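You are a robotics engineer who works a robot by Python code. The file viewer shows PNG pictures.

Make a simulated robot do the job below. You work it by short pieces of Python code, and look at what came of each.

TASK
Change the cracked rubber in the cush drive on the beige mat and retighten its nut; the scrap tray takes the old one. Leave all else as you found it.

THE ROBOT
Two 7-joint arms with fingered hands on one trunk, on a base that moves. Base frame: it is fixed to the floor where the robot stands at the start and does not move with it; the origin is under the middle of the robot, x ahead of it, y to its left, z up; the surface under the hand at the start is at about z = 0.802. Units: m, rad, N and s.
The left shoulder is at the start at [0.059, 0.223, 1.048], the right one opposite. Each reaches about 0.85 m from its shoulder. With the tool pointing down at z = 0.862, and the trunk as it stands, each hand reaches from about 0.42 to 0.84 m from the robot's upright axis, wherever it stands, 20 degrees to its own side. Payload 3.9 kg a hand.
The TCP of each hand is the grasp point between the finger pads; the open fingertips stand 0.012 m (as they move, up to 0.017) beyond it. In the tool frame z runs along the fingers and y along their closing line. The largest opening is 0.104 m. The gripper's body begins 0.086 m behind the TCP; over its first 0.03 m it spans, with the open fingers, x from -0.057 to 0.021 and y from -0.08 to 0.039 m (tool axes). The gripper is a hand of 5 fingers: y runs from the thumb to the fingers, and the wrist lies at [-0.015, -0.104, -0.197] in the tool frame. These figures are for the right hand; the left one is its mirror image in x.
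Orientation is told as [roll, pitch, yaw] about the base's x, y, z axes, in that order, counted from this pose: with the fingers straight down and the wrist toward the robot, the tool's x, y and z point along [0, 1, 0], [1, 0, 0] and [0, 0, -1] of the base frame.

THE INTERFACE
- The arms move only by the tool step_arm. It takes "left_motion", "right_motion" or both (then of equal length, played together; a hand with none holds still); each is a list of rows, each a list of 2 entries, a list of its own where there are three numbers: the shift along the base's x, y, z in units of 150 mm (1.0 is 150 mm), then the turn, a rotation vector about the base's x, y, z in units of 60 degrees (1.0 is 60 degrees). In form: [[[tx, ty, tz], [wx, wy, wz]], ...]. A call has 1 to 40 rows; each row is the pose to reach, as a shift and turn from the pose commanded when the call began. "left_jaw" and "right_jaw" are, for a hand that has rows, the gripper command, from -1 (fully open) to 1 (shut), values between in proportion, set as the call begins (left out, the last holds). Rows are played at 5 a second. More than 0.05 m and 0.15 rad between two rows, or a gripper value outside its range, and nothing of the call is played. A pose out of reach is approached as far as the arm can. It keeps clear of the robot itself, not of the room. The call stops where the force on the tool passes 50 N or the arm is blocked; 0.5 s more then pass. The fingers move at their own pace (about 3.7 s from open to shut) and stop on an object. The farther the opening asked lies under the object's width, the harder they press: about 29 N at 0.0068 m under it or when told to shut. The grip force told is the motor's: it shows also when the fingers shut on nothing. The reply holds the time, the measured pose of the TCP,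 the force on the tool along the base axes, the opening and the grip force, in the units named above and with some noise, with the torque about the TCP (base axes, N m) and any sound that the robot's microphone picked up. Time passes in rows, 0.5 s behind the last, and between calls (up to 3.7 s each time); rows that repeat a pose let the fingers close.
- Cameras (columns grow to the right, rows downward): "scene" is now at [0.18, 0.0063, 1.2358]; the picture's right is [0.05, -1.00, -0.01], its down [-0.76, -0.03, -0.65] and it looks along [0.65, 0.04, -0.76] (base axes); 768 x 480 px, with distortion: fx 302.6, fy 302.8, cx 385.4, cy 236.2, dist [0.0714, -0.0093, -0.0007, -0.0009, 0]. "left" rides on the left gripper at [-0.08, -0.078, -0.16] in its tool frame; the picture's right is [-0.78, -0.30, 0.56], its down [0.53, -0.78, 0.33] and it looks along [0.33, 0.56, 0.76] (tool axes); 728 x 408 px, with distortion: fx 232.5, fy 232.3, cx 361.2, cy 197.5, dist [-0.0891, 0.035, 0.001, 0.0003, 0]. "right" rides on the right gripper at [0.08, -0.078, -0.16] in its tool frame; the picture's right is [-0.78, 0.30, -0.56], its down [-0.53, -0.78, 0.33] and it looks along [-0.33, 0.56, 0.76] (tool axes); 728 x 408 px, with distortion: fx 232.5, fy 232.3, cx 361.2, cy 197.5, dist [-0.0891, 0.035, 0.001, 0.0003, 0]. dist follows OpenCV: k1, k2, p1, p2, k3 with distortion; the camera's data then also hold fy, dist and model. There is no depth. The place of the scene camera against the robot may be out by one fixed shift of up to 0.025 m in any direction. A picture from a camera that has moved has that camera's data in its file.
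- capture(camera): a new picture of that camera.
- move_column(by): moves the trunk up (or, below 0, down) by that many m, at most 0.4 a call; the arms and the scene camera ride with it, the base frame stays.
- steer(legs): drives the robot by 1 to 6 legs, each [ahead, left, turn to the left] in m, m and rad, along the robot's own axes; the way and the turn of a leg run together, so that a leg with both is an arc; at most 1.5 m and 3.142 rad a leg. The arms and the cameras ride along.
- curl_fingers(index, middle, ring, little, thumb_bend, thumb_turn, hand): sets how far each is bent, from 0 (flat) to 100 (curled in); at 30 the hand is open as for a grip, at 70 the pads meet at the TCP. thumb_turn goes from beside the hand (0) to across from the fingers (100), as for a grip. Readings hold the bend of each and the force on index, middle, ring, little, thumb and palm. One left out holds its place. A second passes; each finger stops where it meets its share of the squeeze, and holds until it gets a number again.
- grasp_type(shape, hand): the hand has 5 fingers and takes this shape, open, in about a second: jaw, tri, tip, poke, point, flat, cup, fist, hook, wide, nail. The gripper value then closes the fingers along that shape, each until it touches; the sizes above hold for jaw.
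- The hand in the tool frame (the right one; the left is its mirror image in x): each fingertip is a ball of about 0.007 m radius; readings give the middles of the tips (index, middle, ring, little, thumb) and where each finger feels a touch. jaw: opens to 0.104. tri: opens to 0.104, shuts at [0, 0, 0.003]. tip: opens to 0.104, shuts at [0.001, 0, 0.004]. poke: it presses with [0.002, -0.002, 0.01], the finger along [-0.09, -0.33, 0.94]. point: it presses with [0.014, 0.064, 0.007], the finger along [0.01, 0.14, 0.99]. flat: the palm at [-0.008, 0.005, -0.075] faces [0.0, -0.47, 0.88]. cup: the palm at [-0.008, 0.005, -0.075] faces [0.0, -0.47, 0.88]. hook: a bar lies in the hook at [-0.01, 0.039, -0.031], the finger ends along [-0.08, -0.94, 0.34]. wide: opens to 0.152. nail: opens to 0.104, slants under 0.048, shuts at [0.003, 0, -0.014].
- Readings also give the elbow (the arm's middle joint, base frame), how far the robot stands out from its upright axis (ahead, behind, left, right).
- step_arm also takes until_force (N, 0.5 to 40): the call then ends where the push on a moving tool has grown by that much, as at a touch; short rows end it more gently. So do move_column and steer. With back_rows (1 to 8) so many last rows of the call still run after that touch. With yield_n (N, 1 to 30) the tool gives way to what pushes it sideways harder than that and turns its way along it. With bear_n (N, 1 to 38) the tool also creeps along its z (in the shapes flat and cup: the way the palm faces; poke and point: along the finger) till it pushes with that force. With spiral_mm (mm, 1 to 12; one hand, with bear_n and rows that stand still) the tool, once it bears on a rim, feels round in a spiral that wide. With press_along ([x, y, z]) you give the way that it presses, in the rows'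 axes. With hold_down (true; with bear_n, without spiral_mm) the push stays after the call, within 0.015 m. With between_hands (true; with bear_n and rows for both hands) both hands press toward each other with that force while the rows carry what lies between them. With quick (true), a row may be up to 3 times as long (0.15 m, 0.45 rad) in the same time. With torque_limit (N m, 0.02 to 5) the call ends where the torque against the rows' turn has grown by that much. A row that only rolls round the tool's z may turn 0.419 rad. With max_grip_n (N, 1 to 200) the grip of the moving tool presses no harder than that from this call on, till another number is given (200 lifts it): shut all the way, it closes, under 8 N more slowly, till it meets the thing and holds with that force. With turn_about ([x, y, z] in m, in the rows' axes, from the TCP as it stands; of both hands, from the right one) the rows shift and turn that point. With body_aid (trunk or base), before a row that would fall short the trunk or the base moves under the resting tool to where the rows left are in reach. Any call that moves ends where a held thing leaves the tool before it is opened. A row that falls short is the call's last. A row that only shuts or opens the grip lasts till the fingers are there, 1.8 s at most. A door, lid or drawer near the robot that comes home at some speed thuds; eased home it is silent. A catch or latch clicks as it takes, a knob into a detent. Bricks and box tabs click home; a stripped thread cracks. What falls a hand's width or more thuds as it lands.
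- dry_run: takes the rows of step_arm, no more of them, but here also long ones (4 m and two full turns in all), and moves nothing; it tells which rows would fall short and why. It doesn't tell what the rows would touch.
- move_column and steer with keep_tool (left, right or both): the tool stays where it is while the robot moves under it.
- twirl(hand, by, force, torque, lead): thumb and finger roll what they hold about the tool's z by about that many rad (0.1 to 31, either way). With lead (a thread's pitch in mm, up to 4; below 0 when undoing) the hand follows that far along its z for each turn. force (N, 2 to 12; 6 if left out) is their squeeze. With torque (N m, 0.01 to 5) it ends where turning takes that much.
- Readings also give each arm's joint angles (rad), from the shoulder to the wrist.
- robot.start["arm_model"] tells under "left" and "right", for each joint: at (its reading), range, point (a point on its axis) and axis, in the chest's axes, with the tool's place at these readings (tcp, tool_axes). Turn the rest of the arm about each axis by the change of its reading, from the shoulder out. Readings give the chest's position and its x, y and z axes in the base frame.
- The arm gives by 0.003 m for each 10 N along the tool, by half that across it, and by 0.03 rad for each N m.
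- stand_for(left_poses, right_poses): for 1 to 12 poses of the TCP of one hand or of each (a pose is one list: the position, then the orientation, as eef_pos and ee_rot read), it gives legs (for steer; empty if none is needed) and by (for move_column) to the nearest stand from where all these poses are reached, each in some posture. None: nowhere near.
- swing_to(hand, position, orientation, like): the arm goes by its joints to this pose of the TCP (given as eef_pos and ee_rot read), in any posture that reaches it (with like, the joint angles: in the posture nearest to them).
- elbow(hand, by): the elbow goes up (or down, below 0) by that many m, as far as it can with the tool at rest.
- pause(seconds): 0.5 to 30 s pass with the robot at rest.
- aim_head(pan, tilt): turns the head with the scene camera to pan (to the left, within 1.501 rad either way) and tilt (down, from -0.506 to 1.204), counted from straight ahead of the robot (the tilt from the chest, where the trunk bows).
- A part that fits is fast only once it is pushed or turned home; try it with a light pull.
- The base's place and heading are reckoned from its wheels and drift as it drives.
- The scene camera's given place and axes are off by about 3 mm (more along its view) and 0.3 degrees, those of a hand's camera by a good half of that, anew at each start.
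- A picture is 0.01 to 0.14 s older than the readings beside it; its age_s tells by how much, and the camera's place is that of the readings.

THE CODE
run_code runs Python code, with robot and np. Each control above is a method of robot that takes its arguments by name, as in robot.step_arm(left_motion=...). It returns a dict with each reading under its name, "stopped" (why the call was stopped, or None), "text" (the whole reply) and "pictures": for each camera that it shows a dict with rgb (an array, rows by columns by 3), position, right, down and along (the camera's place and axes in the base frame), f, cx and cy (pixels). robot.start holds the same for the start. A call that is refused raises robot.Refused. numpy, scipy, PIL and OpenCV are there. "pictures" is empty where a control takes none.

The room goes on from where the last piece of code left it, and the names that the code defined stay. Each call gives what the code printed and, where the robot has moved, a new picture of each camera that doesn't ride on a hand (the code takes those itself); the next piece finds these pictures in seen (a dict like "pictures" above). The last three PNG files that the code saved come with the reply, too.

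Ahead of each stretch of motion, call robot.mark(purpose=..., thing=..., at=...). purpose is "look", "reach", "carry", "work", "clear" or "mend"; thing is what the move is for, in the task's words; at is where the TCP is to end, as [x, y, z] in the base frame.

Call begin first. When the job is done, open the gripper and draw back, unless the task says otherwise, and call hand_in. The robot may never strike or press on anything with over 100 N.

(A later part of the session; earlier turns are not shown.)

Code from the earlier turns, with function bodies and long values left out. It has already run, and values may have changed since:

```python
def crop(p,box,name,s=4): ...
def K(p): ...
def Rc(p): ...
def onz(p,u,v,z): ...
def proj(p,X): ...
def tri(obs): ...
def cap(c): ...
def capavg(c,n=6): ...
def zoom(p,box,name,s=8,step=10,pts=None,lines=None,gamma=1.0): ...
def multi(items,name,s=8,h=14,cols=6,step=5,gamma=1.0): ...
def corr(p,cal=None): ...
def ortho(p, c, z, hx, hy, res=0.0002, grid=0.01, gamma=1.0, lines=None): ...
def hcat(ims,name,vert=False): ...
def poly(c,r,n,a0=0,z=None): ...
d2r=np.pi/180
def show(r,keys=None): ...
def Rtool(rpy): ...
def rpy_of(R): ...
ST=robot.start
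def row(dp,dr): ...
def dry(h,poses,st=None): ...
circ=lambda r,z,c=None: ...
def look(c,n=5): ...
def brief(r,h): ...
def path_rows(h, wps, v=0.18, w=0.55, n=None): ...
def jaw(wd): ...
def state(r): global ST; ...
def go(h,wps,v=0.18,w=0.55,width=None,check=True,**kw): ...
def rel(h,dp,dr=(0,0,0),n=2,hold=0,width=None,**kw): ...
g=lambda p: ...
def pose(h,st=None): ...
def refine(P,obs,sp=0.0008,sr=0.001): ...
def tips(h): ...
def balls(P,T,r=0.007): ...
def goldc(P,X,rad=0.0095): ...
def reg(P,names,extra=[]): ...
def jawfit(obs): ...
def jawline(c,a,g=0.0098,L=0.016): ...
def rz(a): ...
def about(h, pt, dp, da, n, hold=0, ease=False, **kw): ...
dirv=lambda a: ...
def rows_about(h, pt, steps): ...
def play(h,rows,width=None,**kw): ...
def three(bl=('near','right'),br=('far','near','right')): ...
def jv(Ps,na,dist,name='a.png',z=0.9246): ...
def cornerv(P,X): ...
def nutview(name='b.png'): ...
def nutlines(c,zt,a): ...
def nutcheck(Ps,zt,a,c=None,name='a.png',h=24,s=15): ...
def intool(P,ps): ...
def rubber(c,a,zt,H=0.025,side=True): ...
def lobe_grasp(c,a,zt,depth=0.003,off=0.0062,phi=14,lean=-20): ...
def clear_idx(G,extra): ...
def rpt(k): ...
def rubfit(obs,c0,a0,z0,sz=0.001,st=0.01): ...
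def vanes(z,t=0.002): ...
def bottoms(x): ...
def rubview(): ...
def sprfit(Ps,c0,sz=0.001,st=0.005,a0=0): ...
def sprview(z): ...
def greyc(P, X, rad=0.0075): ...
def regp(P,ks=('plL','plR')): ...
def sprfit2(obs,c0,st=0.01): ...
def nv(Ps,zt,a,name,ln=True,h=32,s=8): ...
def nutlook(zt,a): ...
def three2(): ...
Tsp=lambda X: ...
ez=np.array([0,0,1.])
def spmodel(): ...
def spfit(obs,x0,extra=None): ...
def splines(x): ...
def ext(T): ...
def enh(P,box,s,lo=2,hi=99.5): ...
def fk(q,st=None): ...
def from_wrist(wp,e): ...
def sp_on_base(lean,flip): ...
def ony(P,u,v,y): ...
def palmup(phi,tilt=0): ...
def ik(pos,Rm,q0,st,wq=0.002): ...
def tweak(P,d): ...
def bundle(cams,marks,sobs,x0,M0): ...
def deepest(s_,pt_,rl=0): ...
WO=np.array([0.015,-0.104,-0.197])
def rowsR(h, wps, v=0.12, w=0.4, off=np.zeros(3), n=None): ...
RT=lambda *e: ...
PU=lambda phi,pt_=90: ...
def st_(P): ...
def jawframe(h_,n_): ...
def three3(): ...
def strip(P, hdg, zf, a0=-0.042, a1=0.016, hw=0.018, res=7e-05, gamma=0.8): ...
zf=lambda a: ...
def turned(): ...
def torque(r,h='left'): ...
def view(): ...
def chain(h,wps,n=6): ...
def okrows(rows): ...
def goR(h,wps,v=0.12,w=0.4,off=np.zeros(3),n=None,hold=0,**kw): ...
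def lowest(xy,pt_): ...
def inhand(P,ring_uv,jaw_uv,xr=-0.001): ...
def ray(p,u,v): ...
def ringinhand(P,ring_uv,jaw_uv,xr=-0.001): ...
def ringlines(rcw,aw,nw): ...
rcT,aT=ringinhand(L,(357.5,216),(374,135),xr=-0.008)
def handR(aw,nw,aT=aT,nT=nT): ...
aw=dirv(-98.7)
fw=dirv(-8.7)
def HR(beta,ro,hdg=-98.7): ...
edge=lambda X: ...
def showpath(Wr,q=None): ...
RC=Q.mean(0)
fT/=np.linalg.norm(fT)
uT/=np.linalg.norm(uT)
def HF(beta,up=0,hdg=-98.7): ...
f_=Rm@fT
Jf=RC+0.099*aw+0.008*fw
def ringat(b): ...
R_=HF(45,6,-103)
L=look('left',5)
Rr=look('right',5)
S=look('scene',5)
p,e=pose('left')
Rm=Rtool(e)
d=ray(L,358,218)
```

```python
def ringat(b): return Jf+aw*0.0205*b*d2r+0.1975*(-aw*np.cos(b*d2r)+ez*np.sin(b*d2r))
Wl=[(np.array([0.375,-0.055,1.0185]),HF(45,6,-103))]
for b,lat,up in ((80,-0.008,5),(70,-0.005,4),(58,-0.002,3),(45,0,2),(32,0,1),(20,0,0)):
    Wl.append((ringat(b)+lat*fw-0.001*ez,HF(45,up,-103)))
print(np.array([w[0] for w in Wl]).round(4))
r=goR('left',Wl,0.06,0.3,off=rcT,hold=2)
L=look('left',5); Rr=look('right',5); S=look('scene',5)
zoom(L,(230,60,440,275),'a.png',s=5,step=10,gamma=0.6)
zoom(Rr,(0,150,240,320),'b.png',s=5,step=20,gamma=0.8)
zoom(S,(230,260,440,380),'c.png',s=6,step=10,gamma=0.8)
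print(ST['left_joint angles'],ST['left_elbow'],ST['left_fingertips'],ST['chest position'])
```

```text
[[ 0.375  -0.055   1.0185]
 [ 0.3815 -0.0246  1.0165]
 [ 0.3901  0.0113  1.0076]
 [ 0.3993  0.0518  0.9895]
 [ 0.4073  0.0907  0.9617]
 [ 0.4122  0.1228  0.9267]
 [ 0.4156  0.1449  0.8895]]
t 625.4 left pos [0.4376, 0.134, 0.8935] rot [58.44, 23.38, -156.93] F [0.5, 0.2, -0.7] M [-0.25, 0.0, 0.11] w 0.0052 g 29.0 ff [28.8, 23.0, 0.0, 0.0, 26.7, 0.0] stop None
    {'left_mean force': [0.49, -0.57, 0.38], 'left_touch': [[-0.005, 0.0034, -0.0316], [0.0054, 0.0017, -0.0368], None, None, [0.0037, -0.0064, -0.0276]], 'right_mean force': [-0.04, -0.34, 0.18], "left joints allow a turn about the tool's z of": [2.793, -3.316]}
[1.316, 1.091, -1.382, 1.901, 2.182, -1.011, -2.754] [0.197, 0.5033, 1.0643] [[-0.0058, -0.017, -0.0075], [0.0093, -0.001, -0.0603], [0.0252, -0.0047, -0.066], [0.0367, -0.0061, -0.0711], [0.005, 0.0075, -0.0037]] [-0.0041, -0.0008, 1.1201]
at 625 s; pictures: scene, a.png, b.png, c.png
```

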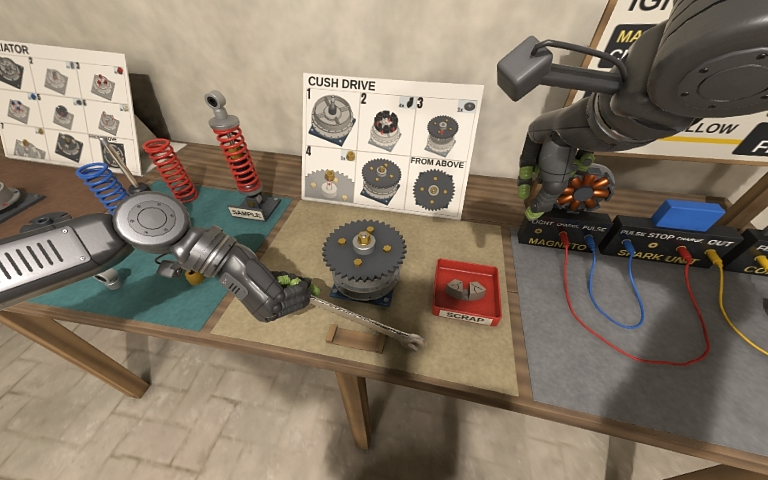

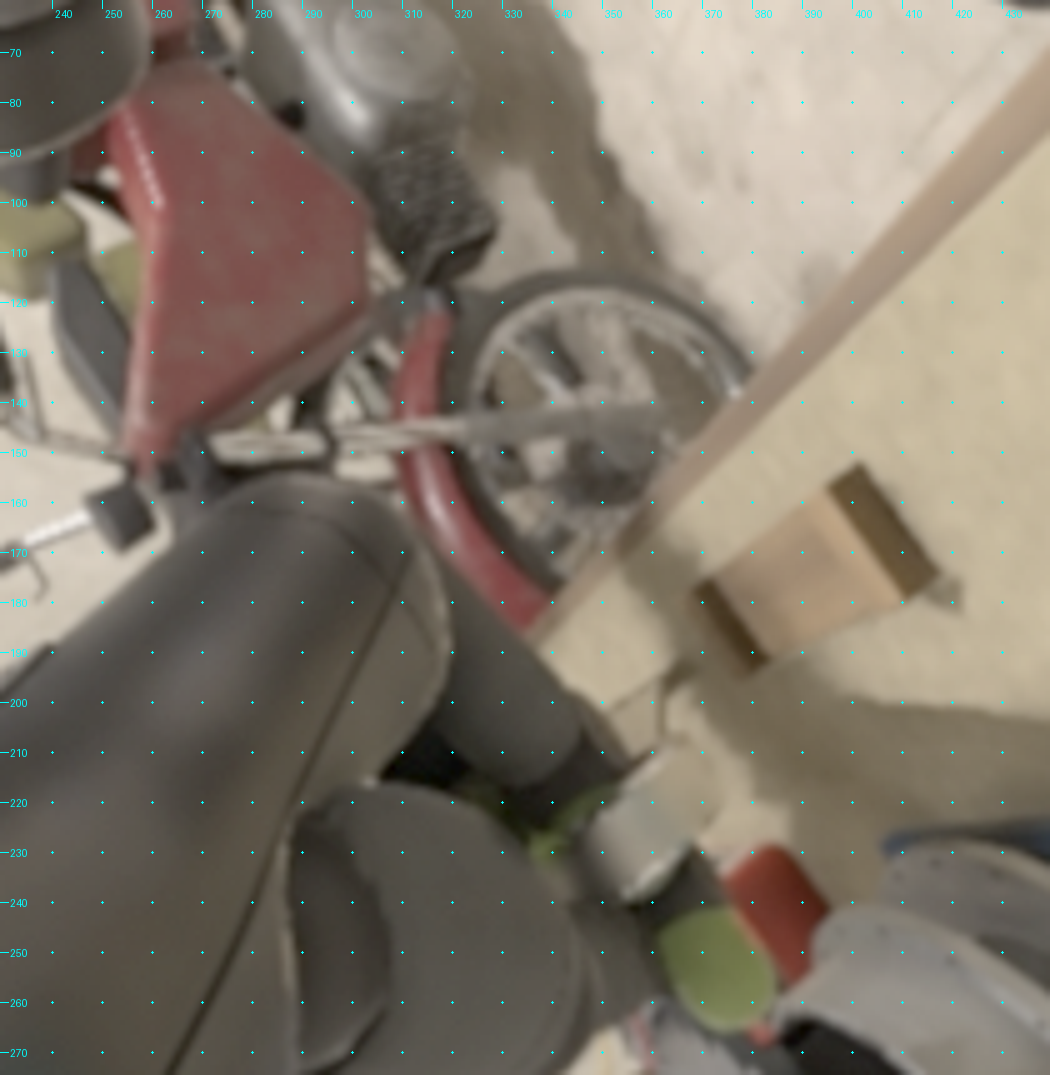

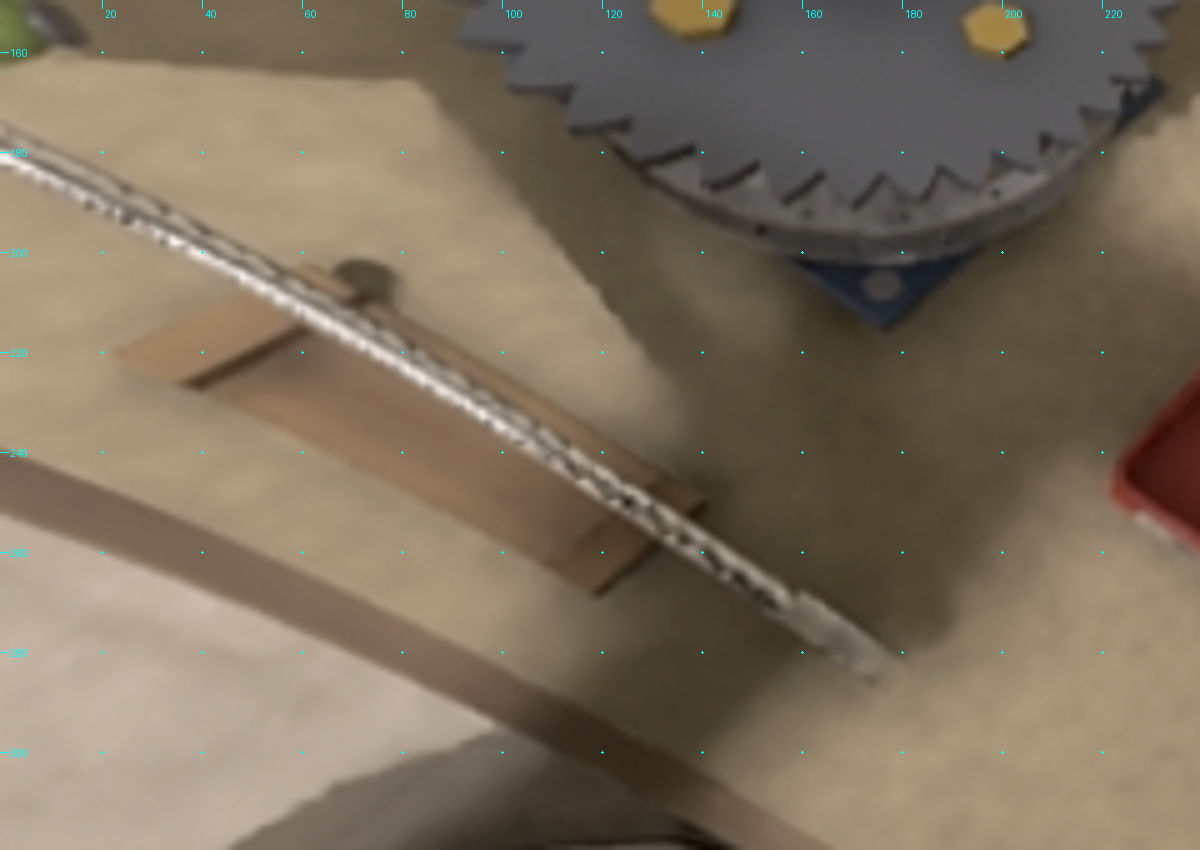

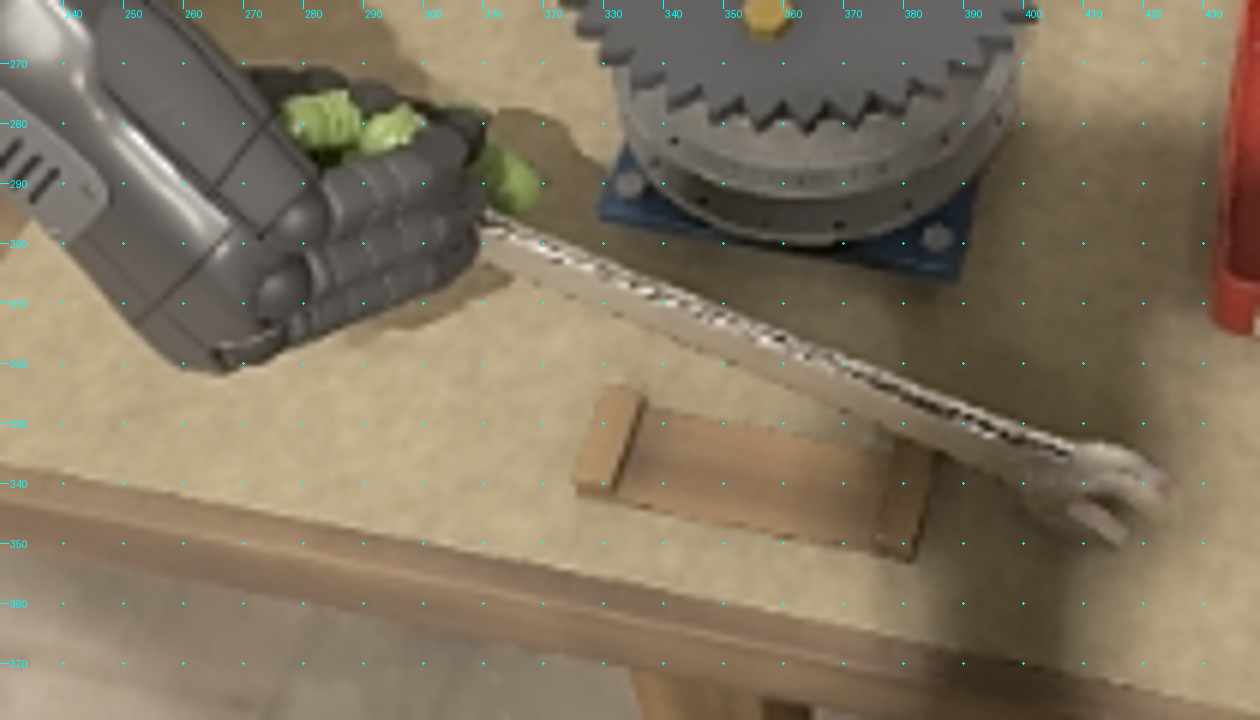

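```python
def plane(P,a,b):
    n=np.cross(ray(P,*a),ray(P,*b)); n/=np.linalg.norm(n); return n,n@np.array(P['position'])
n1,d1=plane(Rr,(20,191),(150,268))
def hit(P,u,v,n,d_):
    o=np.array(P['position']); r_=ray(P,u,v); return o+r_*(d_-n@o)/(n@r_)
A=hit(S,313,297.5,n1,d1); B=hit(S,405,334,n1,d1); print(A,B,(B-A)/np.linalg.norm(B-A))
print('jaw',tri([(S,412.5,342),(Rr,166,276)]))
for X in (A,B): print((X-RC)@aw,(X-RC)@fw)
sd=(B-A)/np.linalg.norm(B-A); up_=np.cross(sd,fw); up_*=np.sign(up_[2])
Jc=tri([(S,412.5,342),(Rr,166,276)])[0]
G=B-0.0088*up_; G=G+sd*((Jc-G)@sd-0.097); print('G',G)
print(ST['right_fingertips'],pose('right'))
for ro in (-10,10):
    R_=RT(ro,-8,-8.7); print(ro,G+R_@np.array([-0.015,-0.104,-0.197]))
```

```text
[0.41416489 0.1310296  0.9002645 ] [ 0.38652002 -0.01597098  0.84895014] [-0.17481853 -0.92959112 -0.32449782]
jaw (array([ 0.38633256, -0.02942617,  0.82383533]), [array([-0., -0.]), array([0., 0.])])
-0.06546909798643605 0.008701654362241963
0.08402166308231651 0.003610298578357517
G [0.40029231 0.05778857 0.8653935 ]
[[-0.0002, 0.0194, 0.0042], [-0.0084, -0.0034, -0.0479], [-0.0244, -0.0078, -0.0549], [-0.037, -0.007, -0.0621], [0.0004, -0.0202, 0.0031]] (array([ 0.45888998, -0.1593174 ,  1.06797206]), array([ 0.005, -0.007, -0.003]))
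-10 [0.27438117 0.0967185  1.04561793]
10 [0.26474898 0.02897867 1.04045918]
at 625 s; pictures: none, as the robot has not moved
```

```python
RR=RT(10,-8,-10.5); tp=np.array([0,0,0.0035])
robot.mark(purpose='reach',thing='spanner',at=(G-RR@tp).tolist())
r=goR('right',[(np.array([0.405,0.0,0.975]),RT(8,-6,-8)),(G-0.04*RR[:,2],RR),(G,RR)],0.13,0.4,off=tp)
Rr=look('right',5); S=look('scene',5); L=look('left',5)
T=tips('right'); print(T[[0,4]])
ln=[np.array([G+s*sd+t*0.0088*up_ for s,t in ((-0.08,-1),(0.08,-1),(0.08,1),(-0.08,1),(-0.08,-1))])]
zoom(Rr,(220,130,480,330),'a.png',s=5,step=20,gamma=0.8,pts=[G,T[0],T[4]],lines=ln)
zoom(L,(230,60,440,275),'b.png',s=4,step=20,gamma=0.6)
print(ST['right_joint angles'],ST['right_elbow'],ST['chest position']); brief(r,'left')
```

```text
t 628.7 right pos [0.3982, 0.0574, 0.8678] rot [10.03, -8.02, -10.37] F [-0.4, -0.5, 0.5] M [0.0, -0.06, 0.01] w 0.027 g 0.1 ff [0.0, 0.0, 0.1, 0.0, 0.0, 0.0] stop None
    {'left_touch': [[-0.0022, 0.0018, -0.0281], None, None, None, None], "right joints allow a turn about the tool's z of": [5.236, -2.618]}
[[0.41761721 0.05401173 0.8667518 ]
 [0.37895409 0.06149314 0.86240193]]
[1.728, 0.106, -1.881, 2.105, -2.391, 1.646, -0.824] [0.362, -0.237, 1.1368] [-0.0027, 0.0024, 1.1207]
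t 628.7 left pos [0.4369, 0.136, 0.8945] rot [58.44, 23.09, -157.33] F [0.7, 0.1, -0.1] M [-0.12, 0.02, -0.03] w 0.0061 g 28.9 ff [20.2, 0.0, 0.0, 0.1, 0.0, 0.0] stop None
    {'left_touch': [[-0.0022, 0.0018, -0.0281], None, None, None, None], "right joints allow a turn about the tool's z of": [5.236, -2.618]}
at 629 s; pictures: scene, a.png, b.png
```

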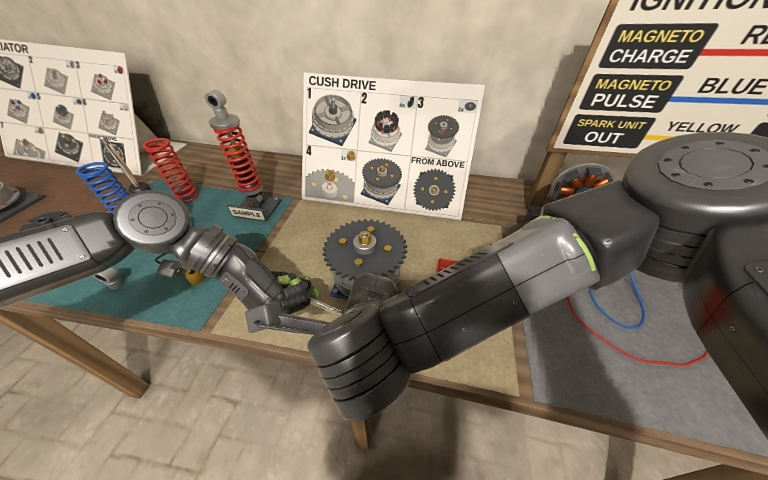

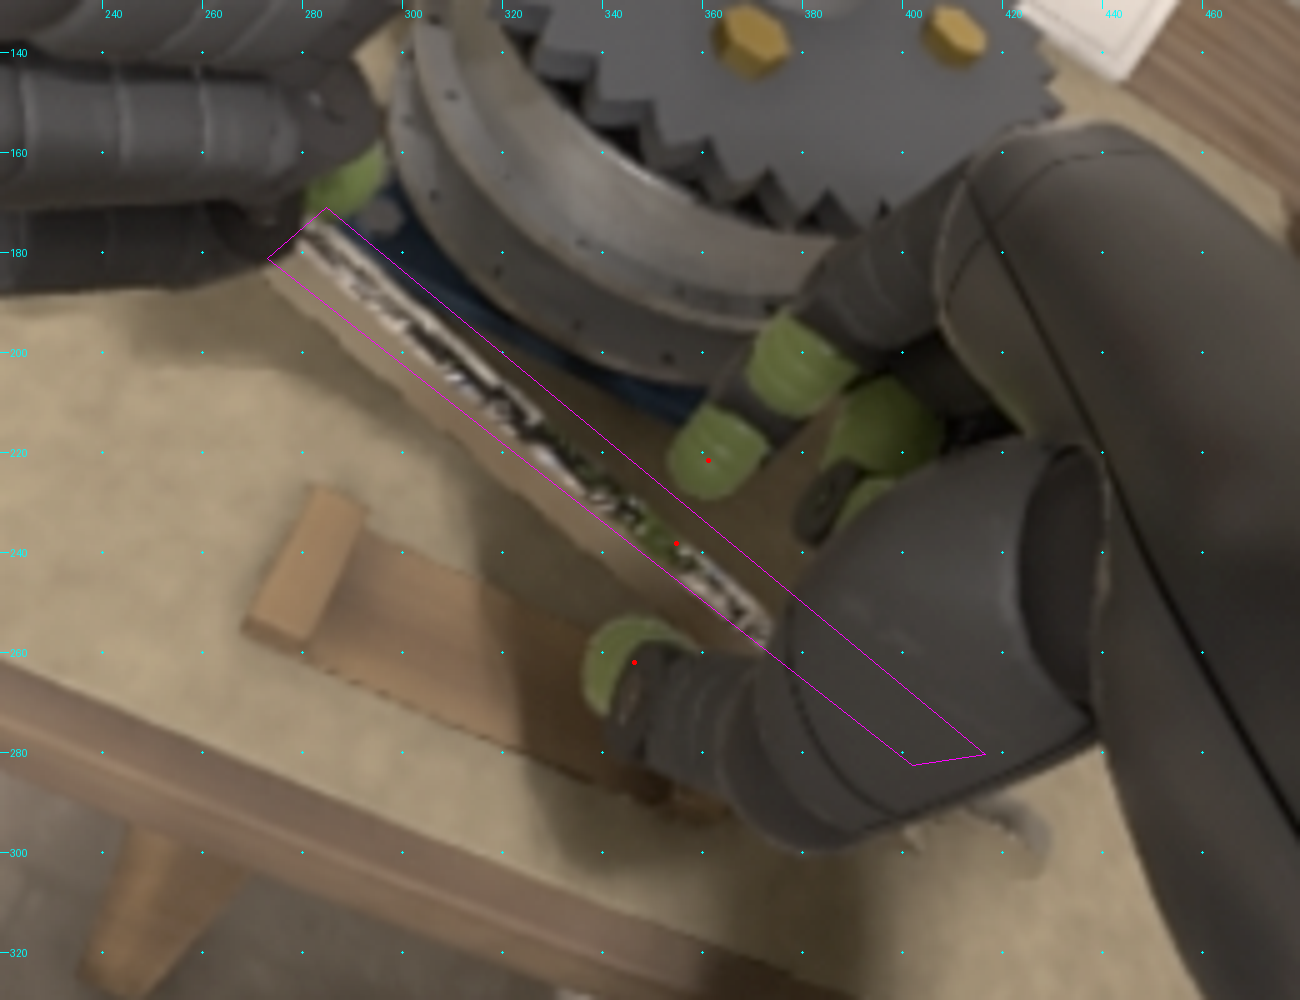

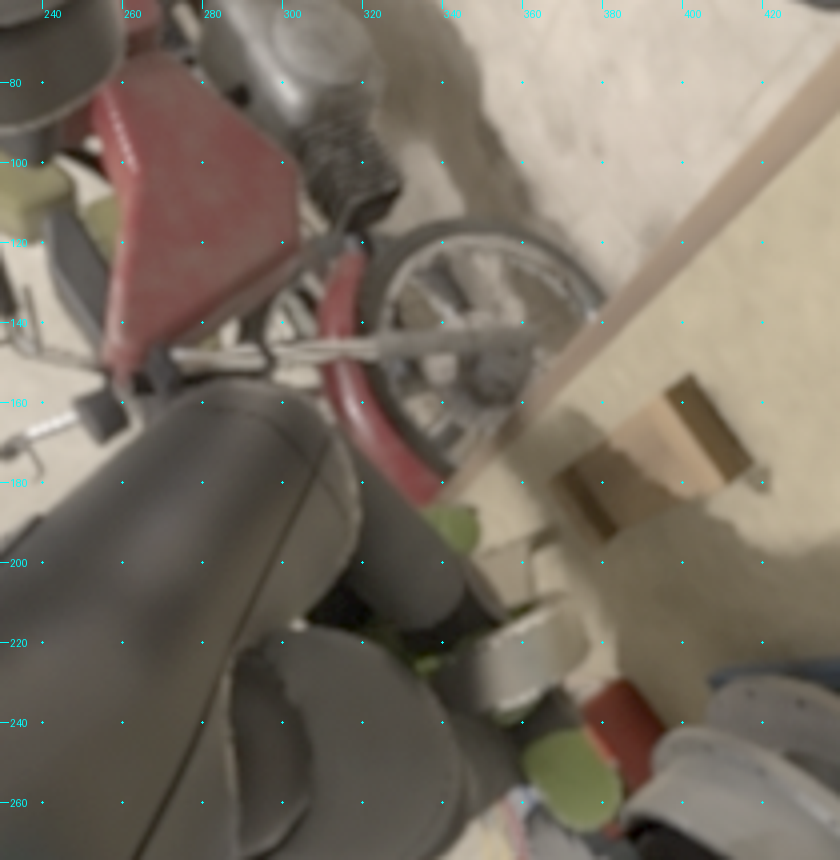

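```python
zoom(S,(290,280,360,330),'a.png',s=14,step=10,gamma=0.8,lines=ln)
zoom(L,(315,165,405,275),'b.png',s=9,step=10,gamma=0.7,pts=[G,T[0],T[4]],lines=ln)
```

```text
at 629 s; pictures: a.png, b.png
```

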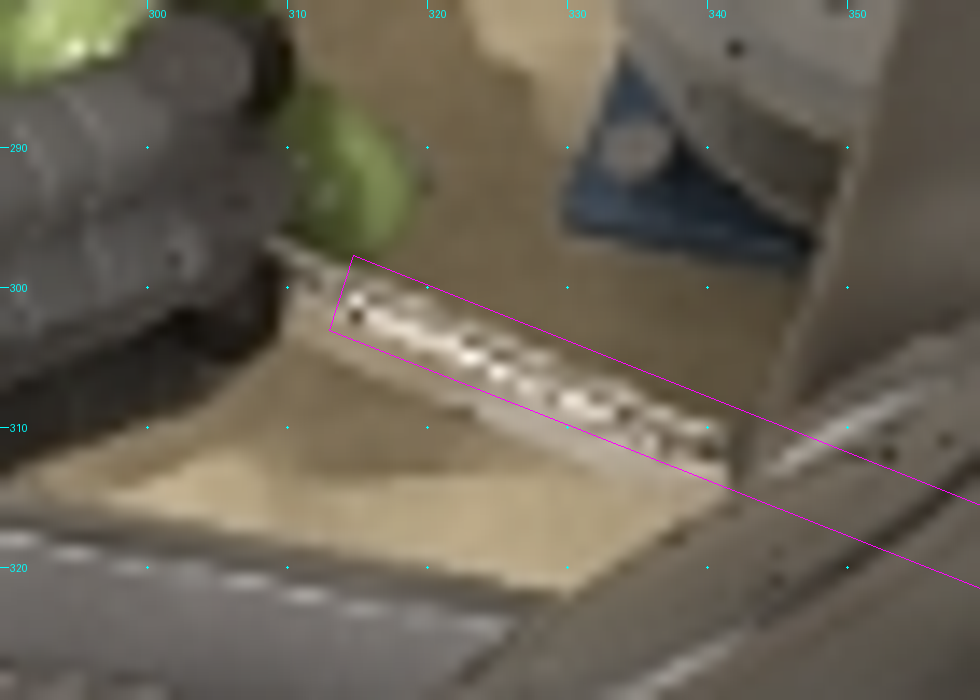

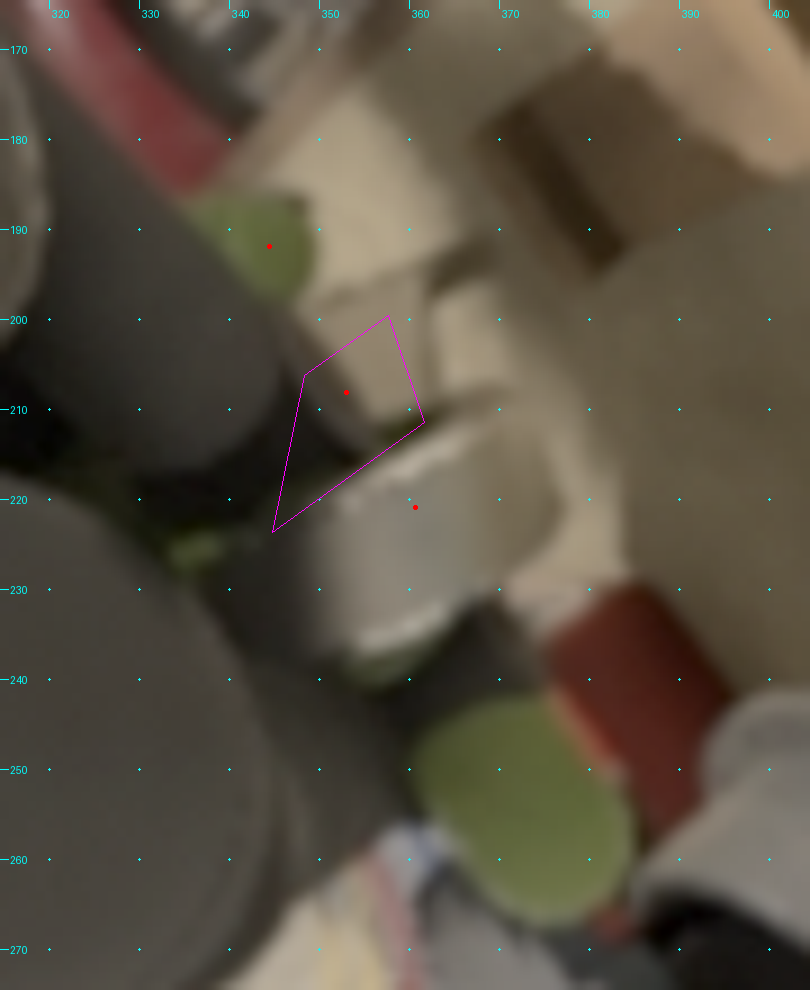

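```python
r=rel('right',(0,0,-0.0028),n=2,hold=4,width=0.0,max_grip_n=20); brief(r,'left')
Rr=look('right',5); L=look('left',5)
T=tips('right'); print(T[[0,4]],ST['right_fingertips'],ST['left_fingertips'],ST['left_bend'])
zoom(Rr,(220,130,480,330),'a.png',s=5,step=20,gamma=0.8,pts=[T[0],T[4]])
zoom(L,(315,165,405,275),'b.png',s=9,step=10,gamma=0.7,pts=[T[0],T[4]])
```

```text
t 630.3 right pos [0.4004, 0.0582, 0.8646] rot [10.03, -8.02, -10.49] F [0.8, -0.3, 1.1] M [-0.01, -0.03, -0.04] w 0.0002 g 20.0 ff [14.4, 0.1, 0.0, 0.0, 13.6, 0.1] stop None
    {'left_mean force': [-0.29, 0.14, -0.21], 'left_touch': [[-0.0023, 0.0017, -0.0286], None, None, None, None], 'right_mean force': [0.88, -0.29, 0.1], 'right_touch': [[0.003, -0.0005, 0.0051], None, None, None, [-0.0003, -0.0057, 0.0027]], "right joints allow a turn about the tool's z of": [5.236, -2.443]}
t 630.3 left pos [0.4367, 0.1361, 0.8944] rot [58.38, 23.09, -157.33] F [-1.3, 0.0, 0.3] M [-0.13, 0.04, 0.0] w 0.0061 g 29.3 ff [21.0, 0.0, 0.0, 0.0, 0.0, 0.0] stop None
    {'left_mean force': [-0.29, 0.14, -0.21], 'left_touch': [[-0.0023, 0.0017, -0.0286], None, None, None, None], 'right_mean force': [0.88, -0.29, 0.1], 'right_touch': [[0.003, -0.0005, 0.0051], None, None, None, [-0.0003, -0.0057, 0.0027]], "right joints allow a turn about the tool's z of": [5.236, -2.443]}
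[[0.40445921 0.05935402 0.86219844]
 [0.38940795 0.05953523 0.86139432]] [[0.0019, 0.0039, 0.0041], [-0.0071, -0.0031, -0.0495], [-0.0251, -0.0075, -0.0573], [-0.0355, -0.0079, -0.0642], [-0.0004, -0.0109, 0.0024]] [[-0.0067, -0.0182, -0.0085], [0.0092, -0.001, -0.0595], [0.0252, -0.0047, -0.066], [0.0367, -0.0061, -0.0711], [0.0042, 0.0109, -0.0042]] [79.0, 100.0, 100.0, 100.0, 84.0, 100.0]
at 630 s; pictures: scene, a.png, b.png
```

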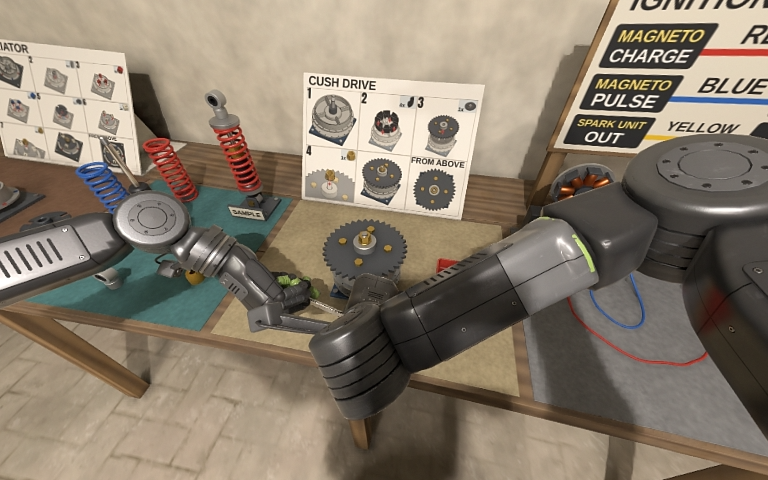

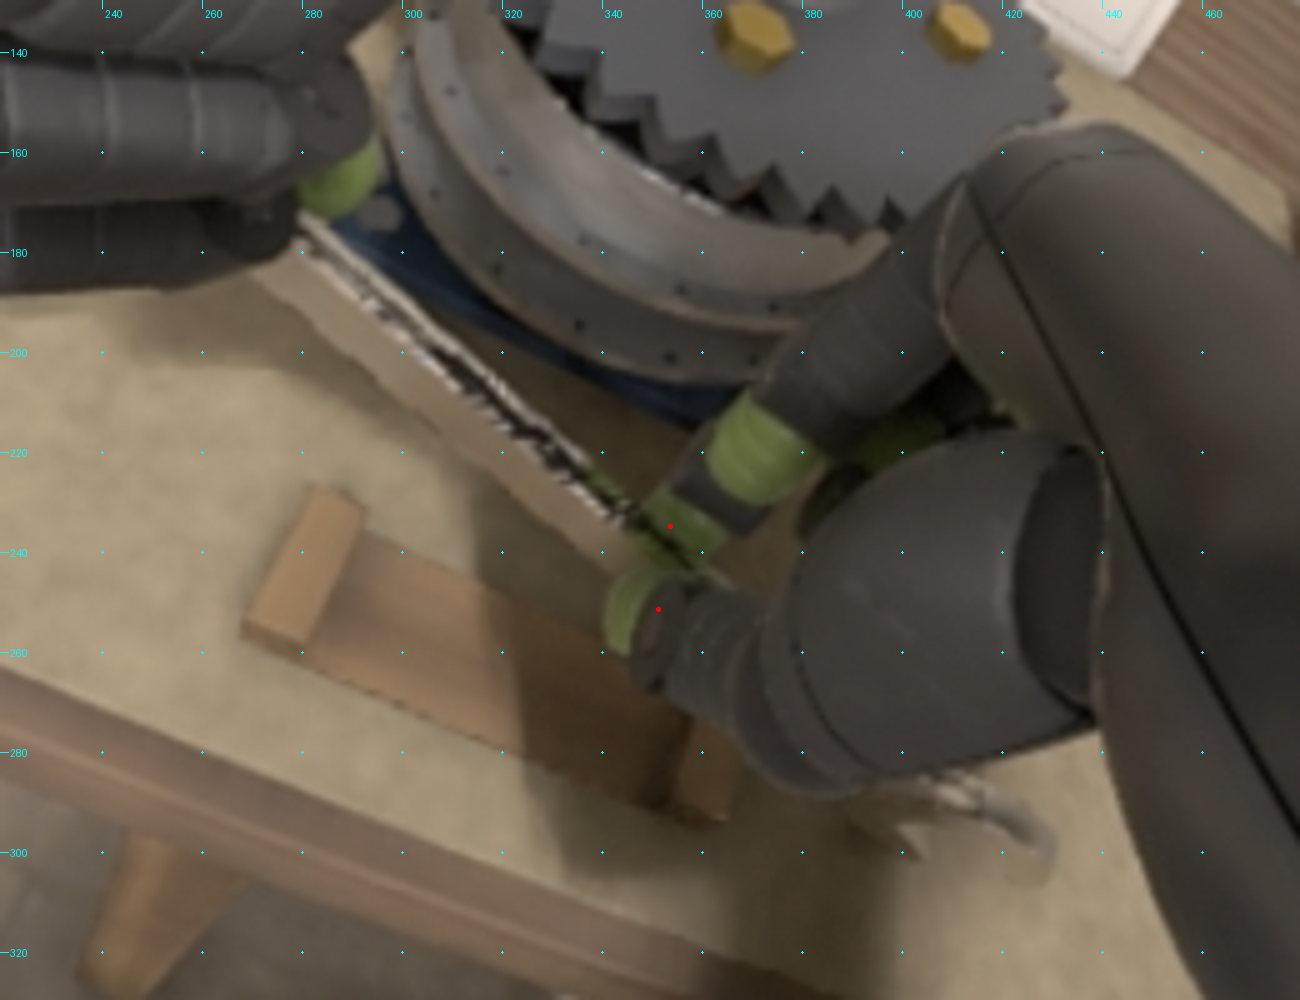

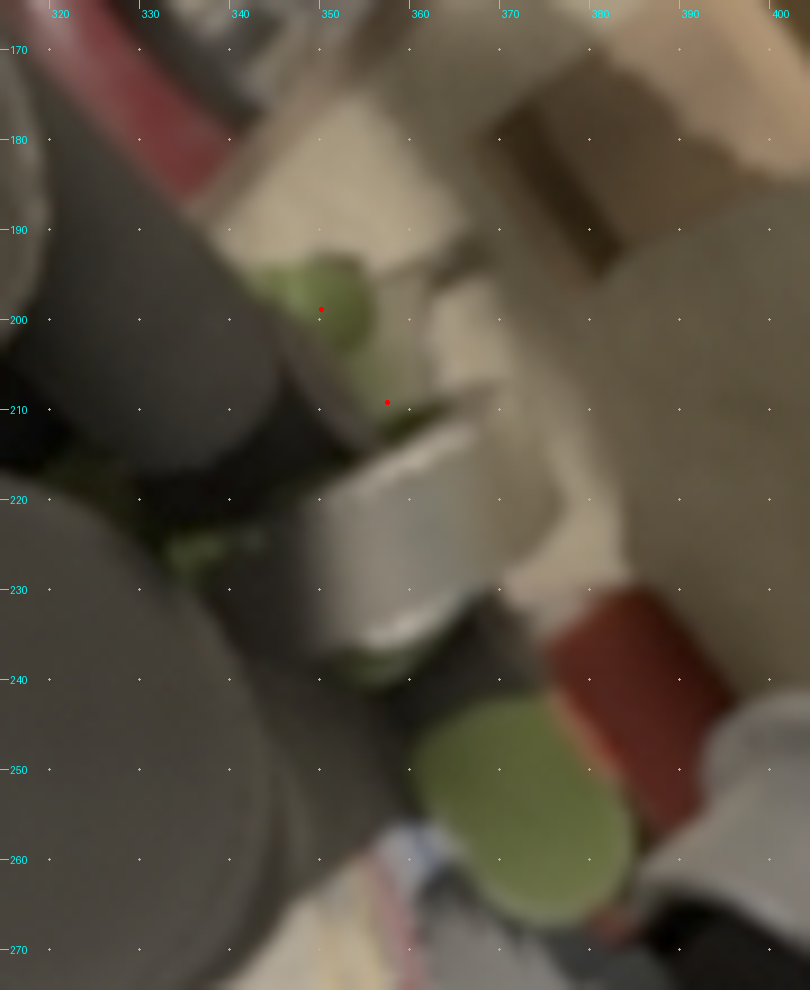

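```python
p,e=pose('left'); Rm=Rtool(e); pr,er=pose('right'); Rmr=Rtool(er)
cam=pr+Rmr@np.array([0.08,-0.078,-0.16]); fax=Rm@np.array([0.08,-0.71,0.70]); print(cam,fax)
for s in (0,0.025,0.05,0.06):
    c=Rm.T@(cam-(p-s*fax)); print(s,c.round(3),np.linalg.norm(c-np.clip(c,[-0.024,-0.08,-0.16],[0.058,0.045,0.0])).round(3))
robot.mark(purpose='clear',thing='spanner',at=(p-0.05*fax).tolist())
r=robot.curl_fingers(index=75,thumb_bend=55,hand='left'); brief(r,'left'); brief(r,'right'); state(r)
Rr=look('right',5); L=look('left',5)
print(ST['left_fingertips'],ST['left_bend'])
zoom(Rr,(200,100,480,330),'a.png',s=4,step=20,gamma=0.8)
zoom(L,(315,165,405,285),'b.png',s=9,step=10,gamma=0.7)
```

```text
[0.30947234 0.12609011 1.02424725] [ 0.95669611 -0.29192443  0.00356126]
0 [ 0.121  0.06  -0.122] 0.065
0.025 [ 0.123  0.043 -0.104] 0.065
0.05 [ 0.125  0.025 -0.087] 0.067
0.06 [ 0.126  0.018 -0.08 ] 0.068
t 631.6 left pos [0.4377, 0.1384, 0.8932] rot [58.1, 23.15, -157.22] F [1.7, 5.1, -0.1] M [0.04, 0.03, -0.02] w 0.0059 g 13.3 ff [14.9, 11.3, 0.0, 0.1, 0.0, 0.1] stop None
    {'left_mean force': [0.84, 2.87, 0.72], 'left_touch': [[0.0, 0.011, -0.0209], [0.0038, 0.013, -0.0306], None, None, None], 'right_mean force': [-0.5, -2.47, -0.01], 'right_touch': [[0.0022, 0.0024, 0.004], None, None, None, [-0.0009, -0.0052, 0.0021]]}
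t 631.6 right pos [0.3992, 0.0564, 0.8642] rot [9.85, -8.08, -10.54] F [-1.6, -4.6, 0.2] M [-0.02, -0.05, -0.07] w 0.0002 g 19.9 ff [19.7, 0.0, 0.0, 0.0, 20.4, 0.0] stop None
    {'left_mean force': [0.84, 2.87, 0.72], 'left_touch': [[0.0, 0.011, -0.0209], [0.0038, 0.013, -0.0306], None, None, None], 'right_mean force': [-0.5, -2.47, -0.01], 'right_touch': [[0.0022, 0.0024, 0.004], None, None, None, [-0.0009, -0.0052, 0.0021]]}
[[-0.0043, -0.0088, -0.0028], [0.0078, -0.0021, -0.059], [0.0252, -0.0047, -0.066], [0.0367, -0.0061, -0.0711], [0.0051, -0.0255, 0.0028]] [76.0, 100.0, 100.0, 100.0, 58.0, 100.0]
at 632 s; pictures: scene, a.png, b.png
```

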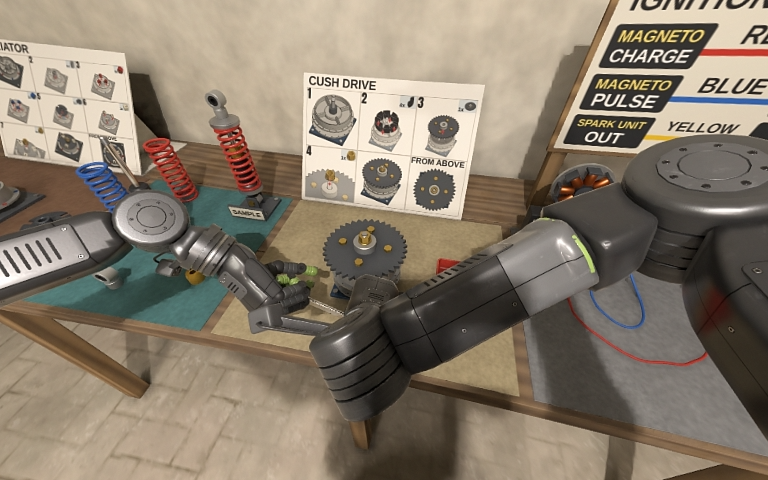

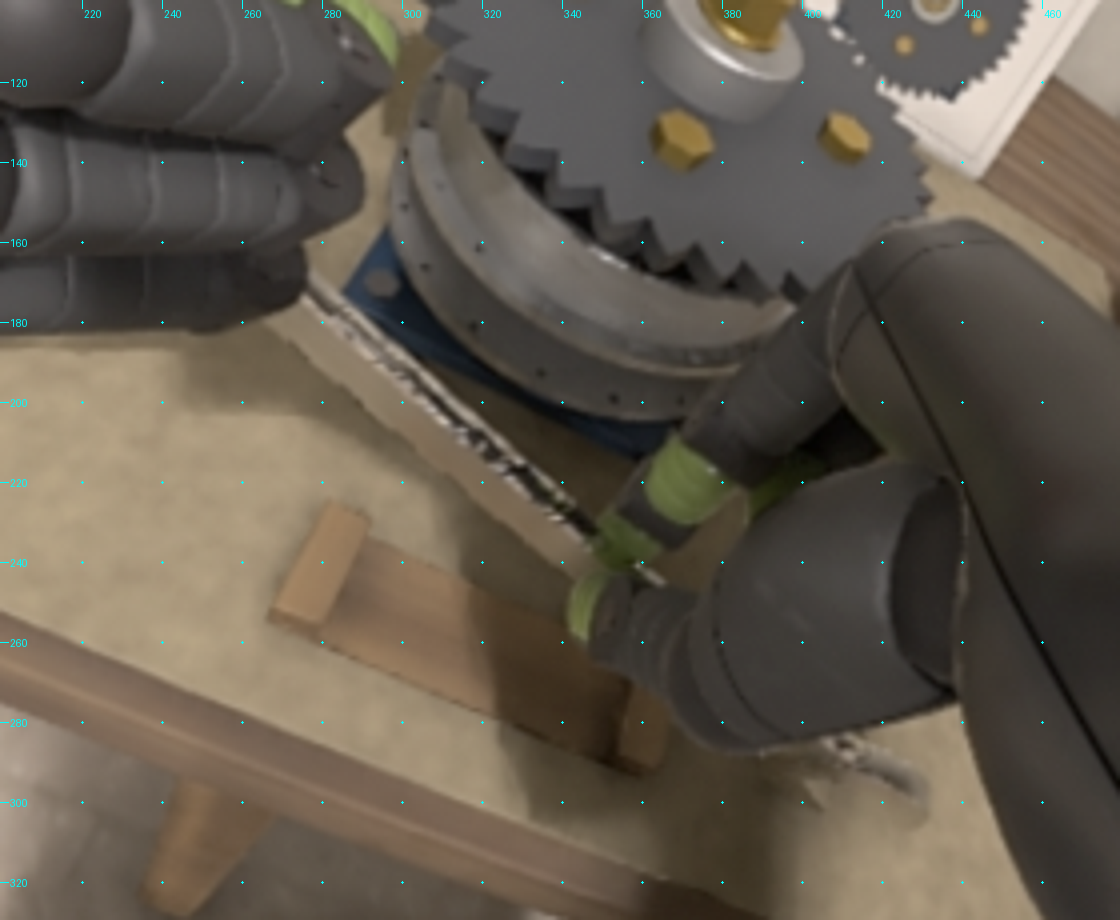

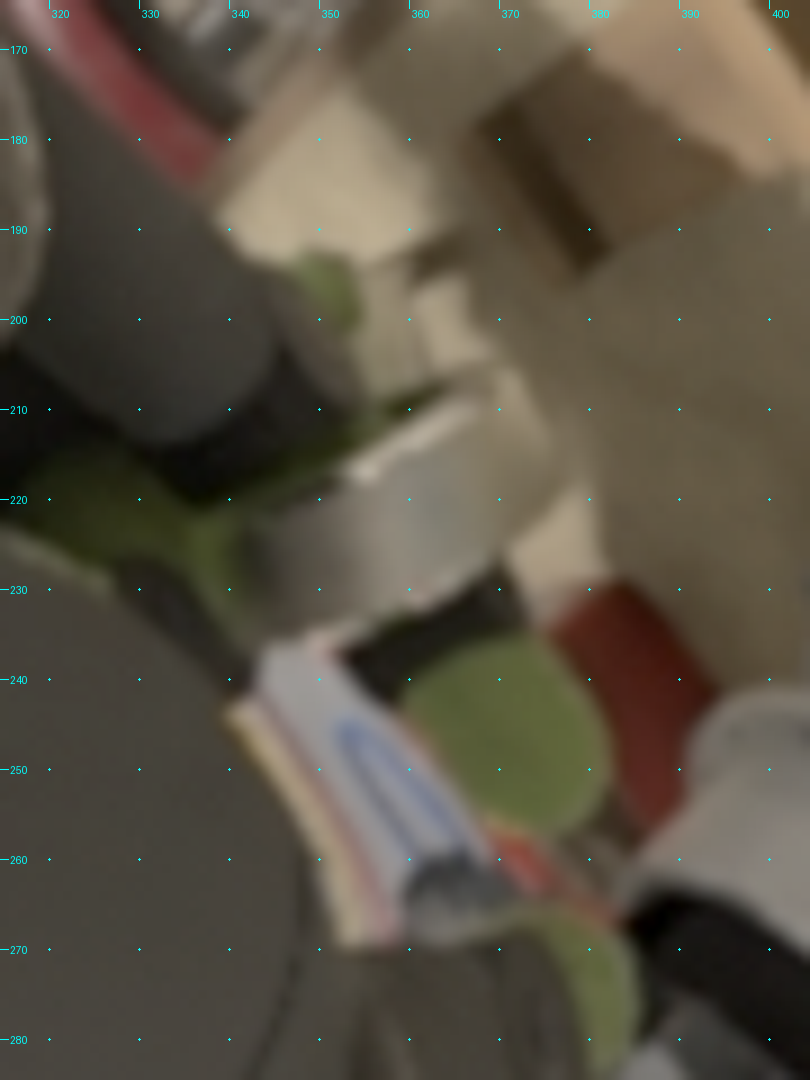

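```python
r=rel('left',tuple(-0.007*fax-0.004*sd),n=3,hold=2); brief(r,'right')
Rr=look('right',5); L=look('left',5)
print(ST['left_fingertips'],ST['left_bend'])
zoom(Rr,(200,100,480,330),'a.png',s=4,step=20,gamma=0.8)
zoom(L,(315,165,405,285),'b.png',s=9,step=10,gamma=0.7)
```

```text
t 633.1 left pos [0.431, 0.1412, 0.8941] rot [58.33, 23.03, -157.39] F [-0.1, -3.0, -0.5] M [0.02, -0.04, 0.07] w 0.0038 g 2.8 ff [4.1, 1.6, 0.0, 0.0, 0.0, 0.1] stop None
    {'left_mean force': [0.05, -0.29, -0.25], 'left_touch': [[-0.0037, 0.0033, -0.0309], [0.0033, 0.003, -0.0346], None, None, None], 'right_mean force': [-0.63, -0.12, -0.07], 'right_touch': [[0.0019, 0.0009, 0.0046], None, None, None, [-0.0006, -0.0056, 0.003]], "left joints allow a turn about the tool's z of": [2.793, -3.316]}
t 633.1 right pos [0.3996, 0.0584, 0.8655] rot [10.26, -8.08, -10.43] F [0.4, 2.4, -0.2] M [0.0, 0.01, -0.04] w 0.0002 g 20.1 ff [19.8, 0.0, 0.1, 0.1, 19.9, 0.0] stop None
    {'left_mean force': [0.05, -0.29, -0.25], 'left_touch': [[-0.0037, 0.0033, -0.0309], [0.0033, 0.003, -0.0346], None, None, None], 'right_mean force': [-0.63, -0.12, -0.07], 'right_touch': [[0.0019, 0.0009, 0.0046], None, None, None, [-0.0006, -0.0056, 0.003]], "left joints allow a turn about the tool's z of": [2.793, -3.316]}
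[[-0.0051, -0.0117, -0.0033], [0.0086, -0.0016, -0.0586], [0.0252, -0.0047, -0.066], [0.0367, -0.0061, -0.0711], [0.0051, -0.0255, 0.0028]] [76.0, 100.0, 100.0, 100.0, 58.0, 100.0]
at 633 s; pictures: scene, a.png, b.png
```

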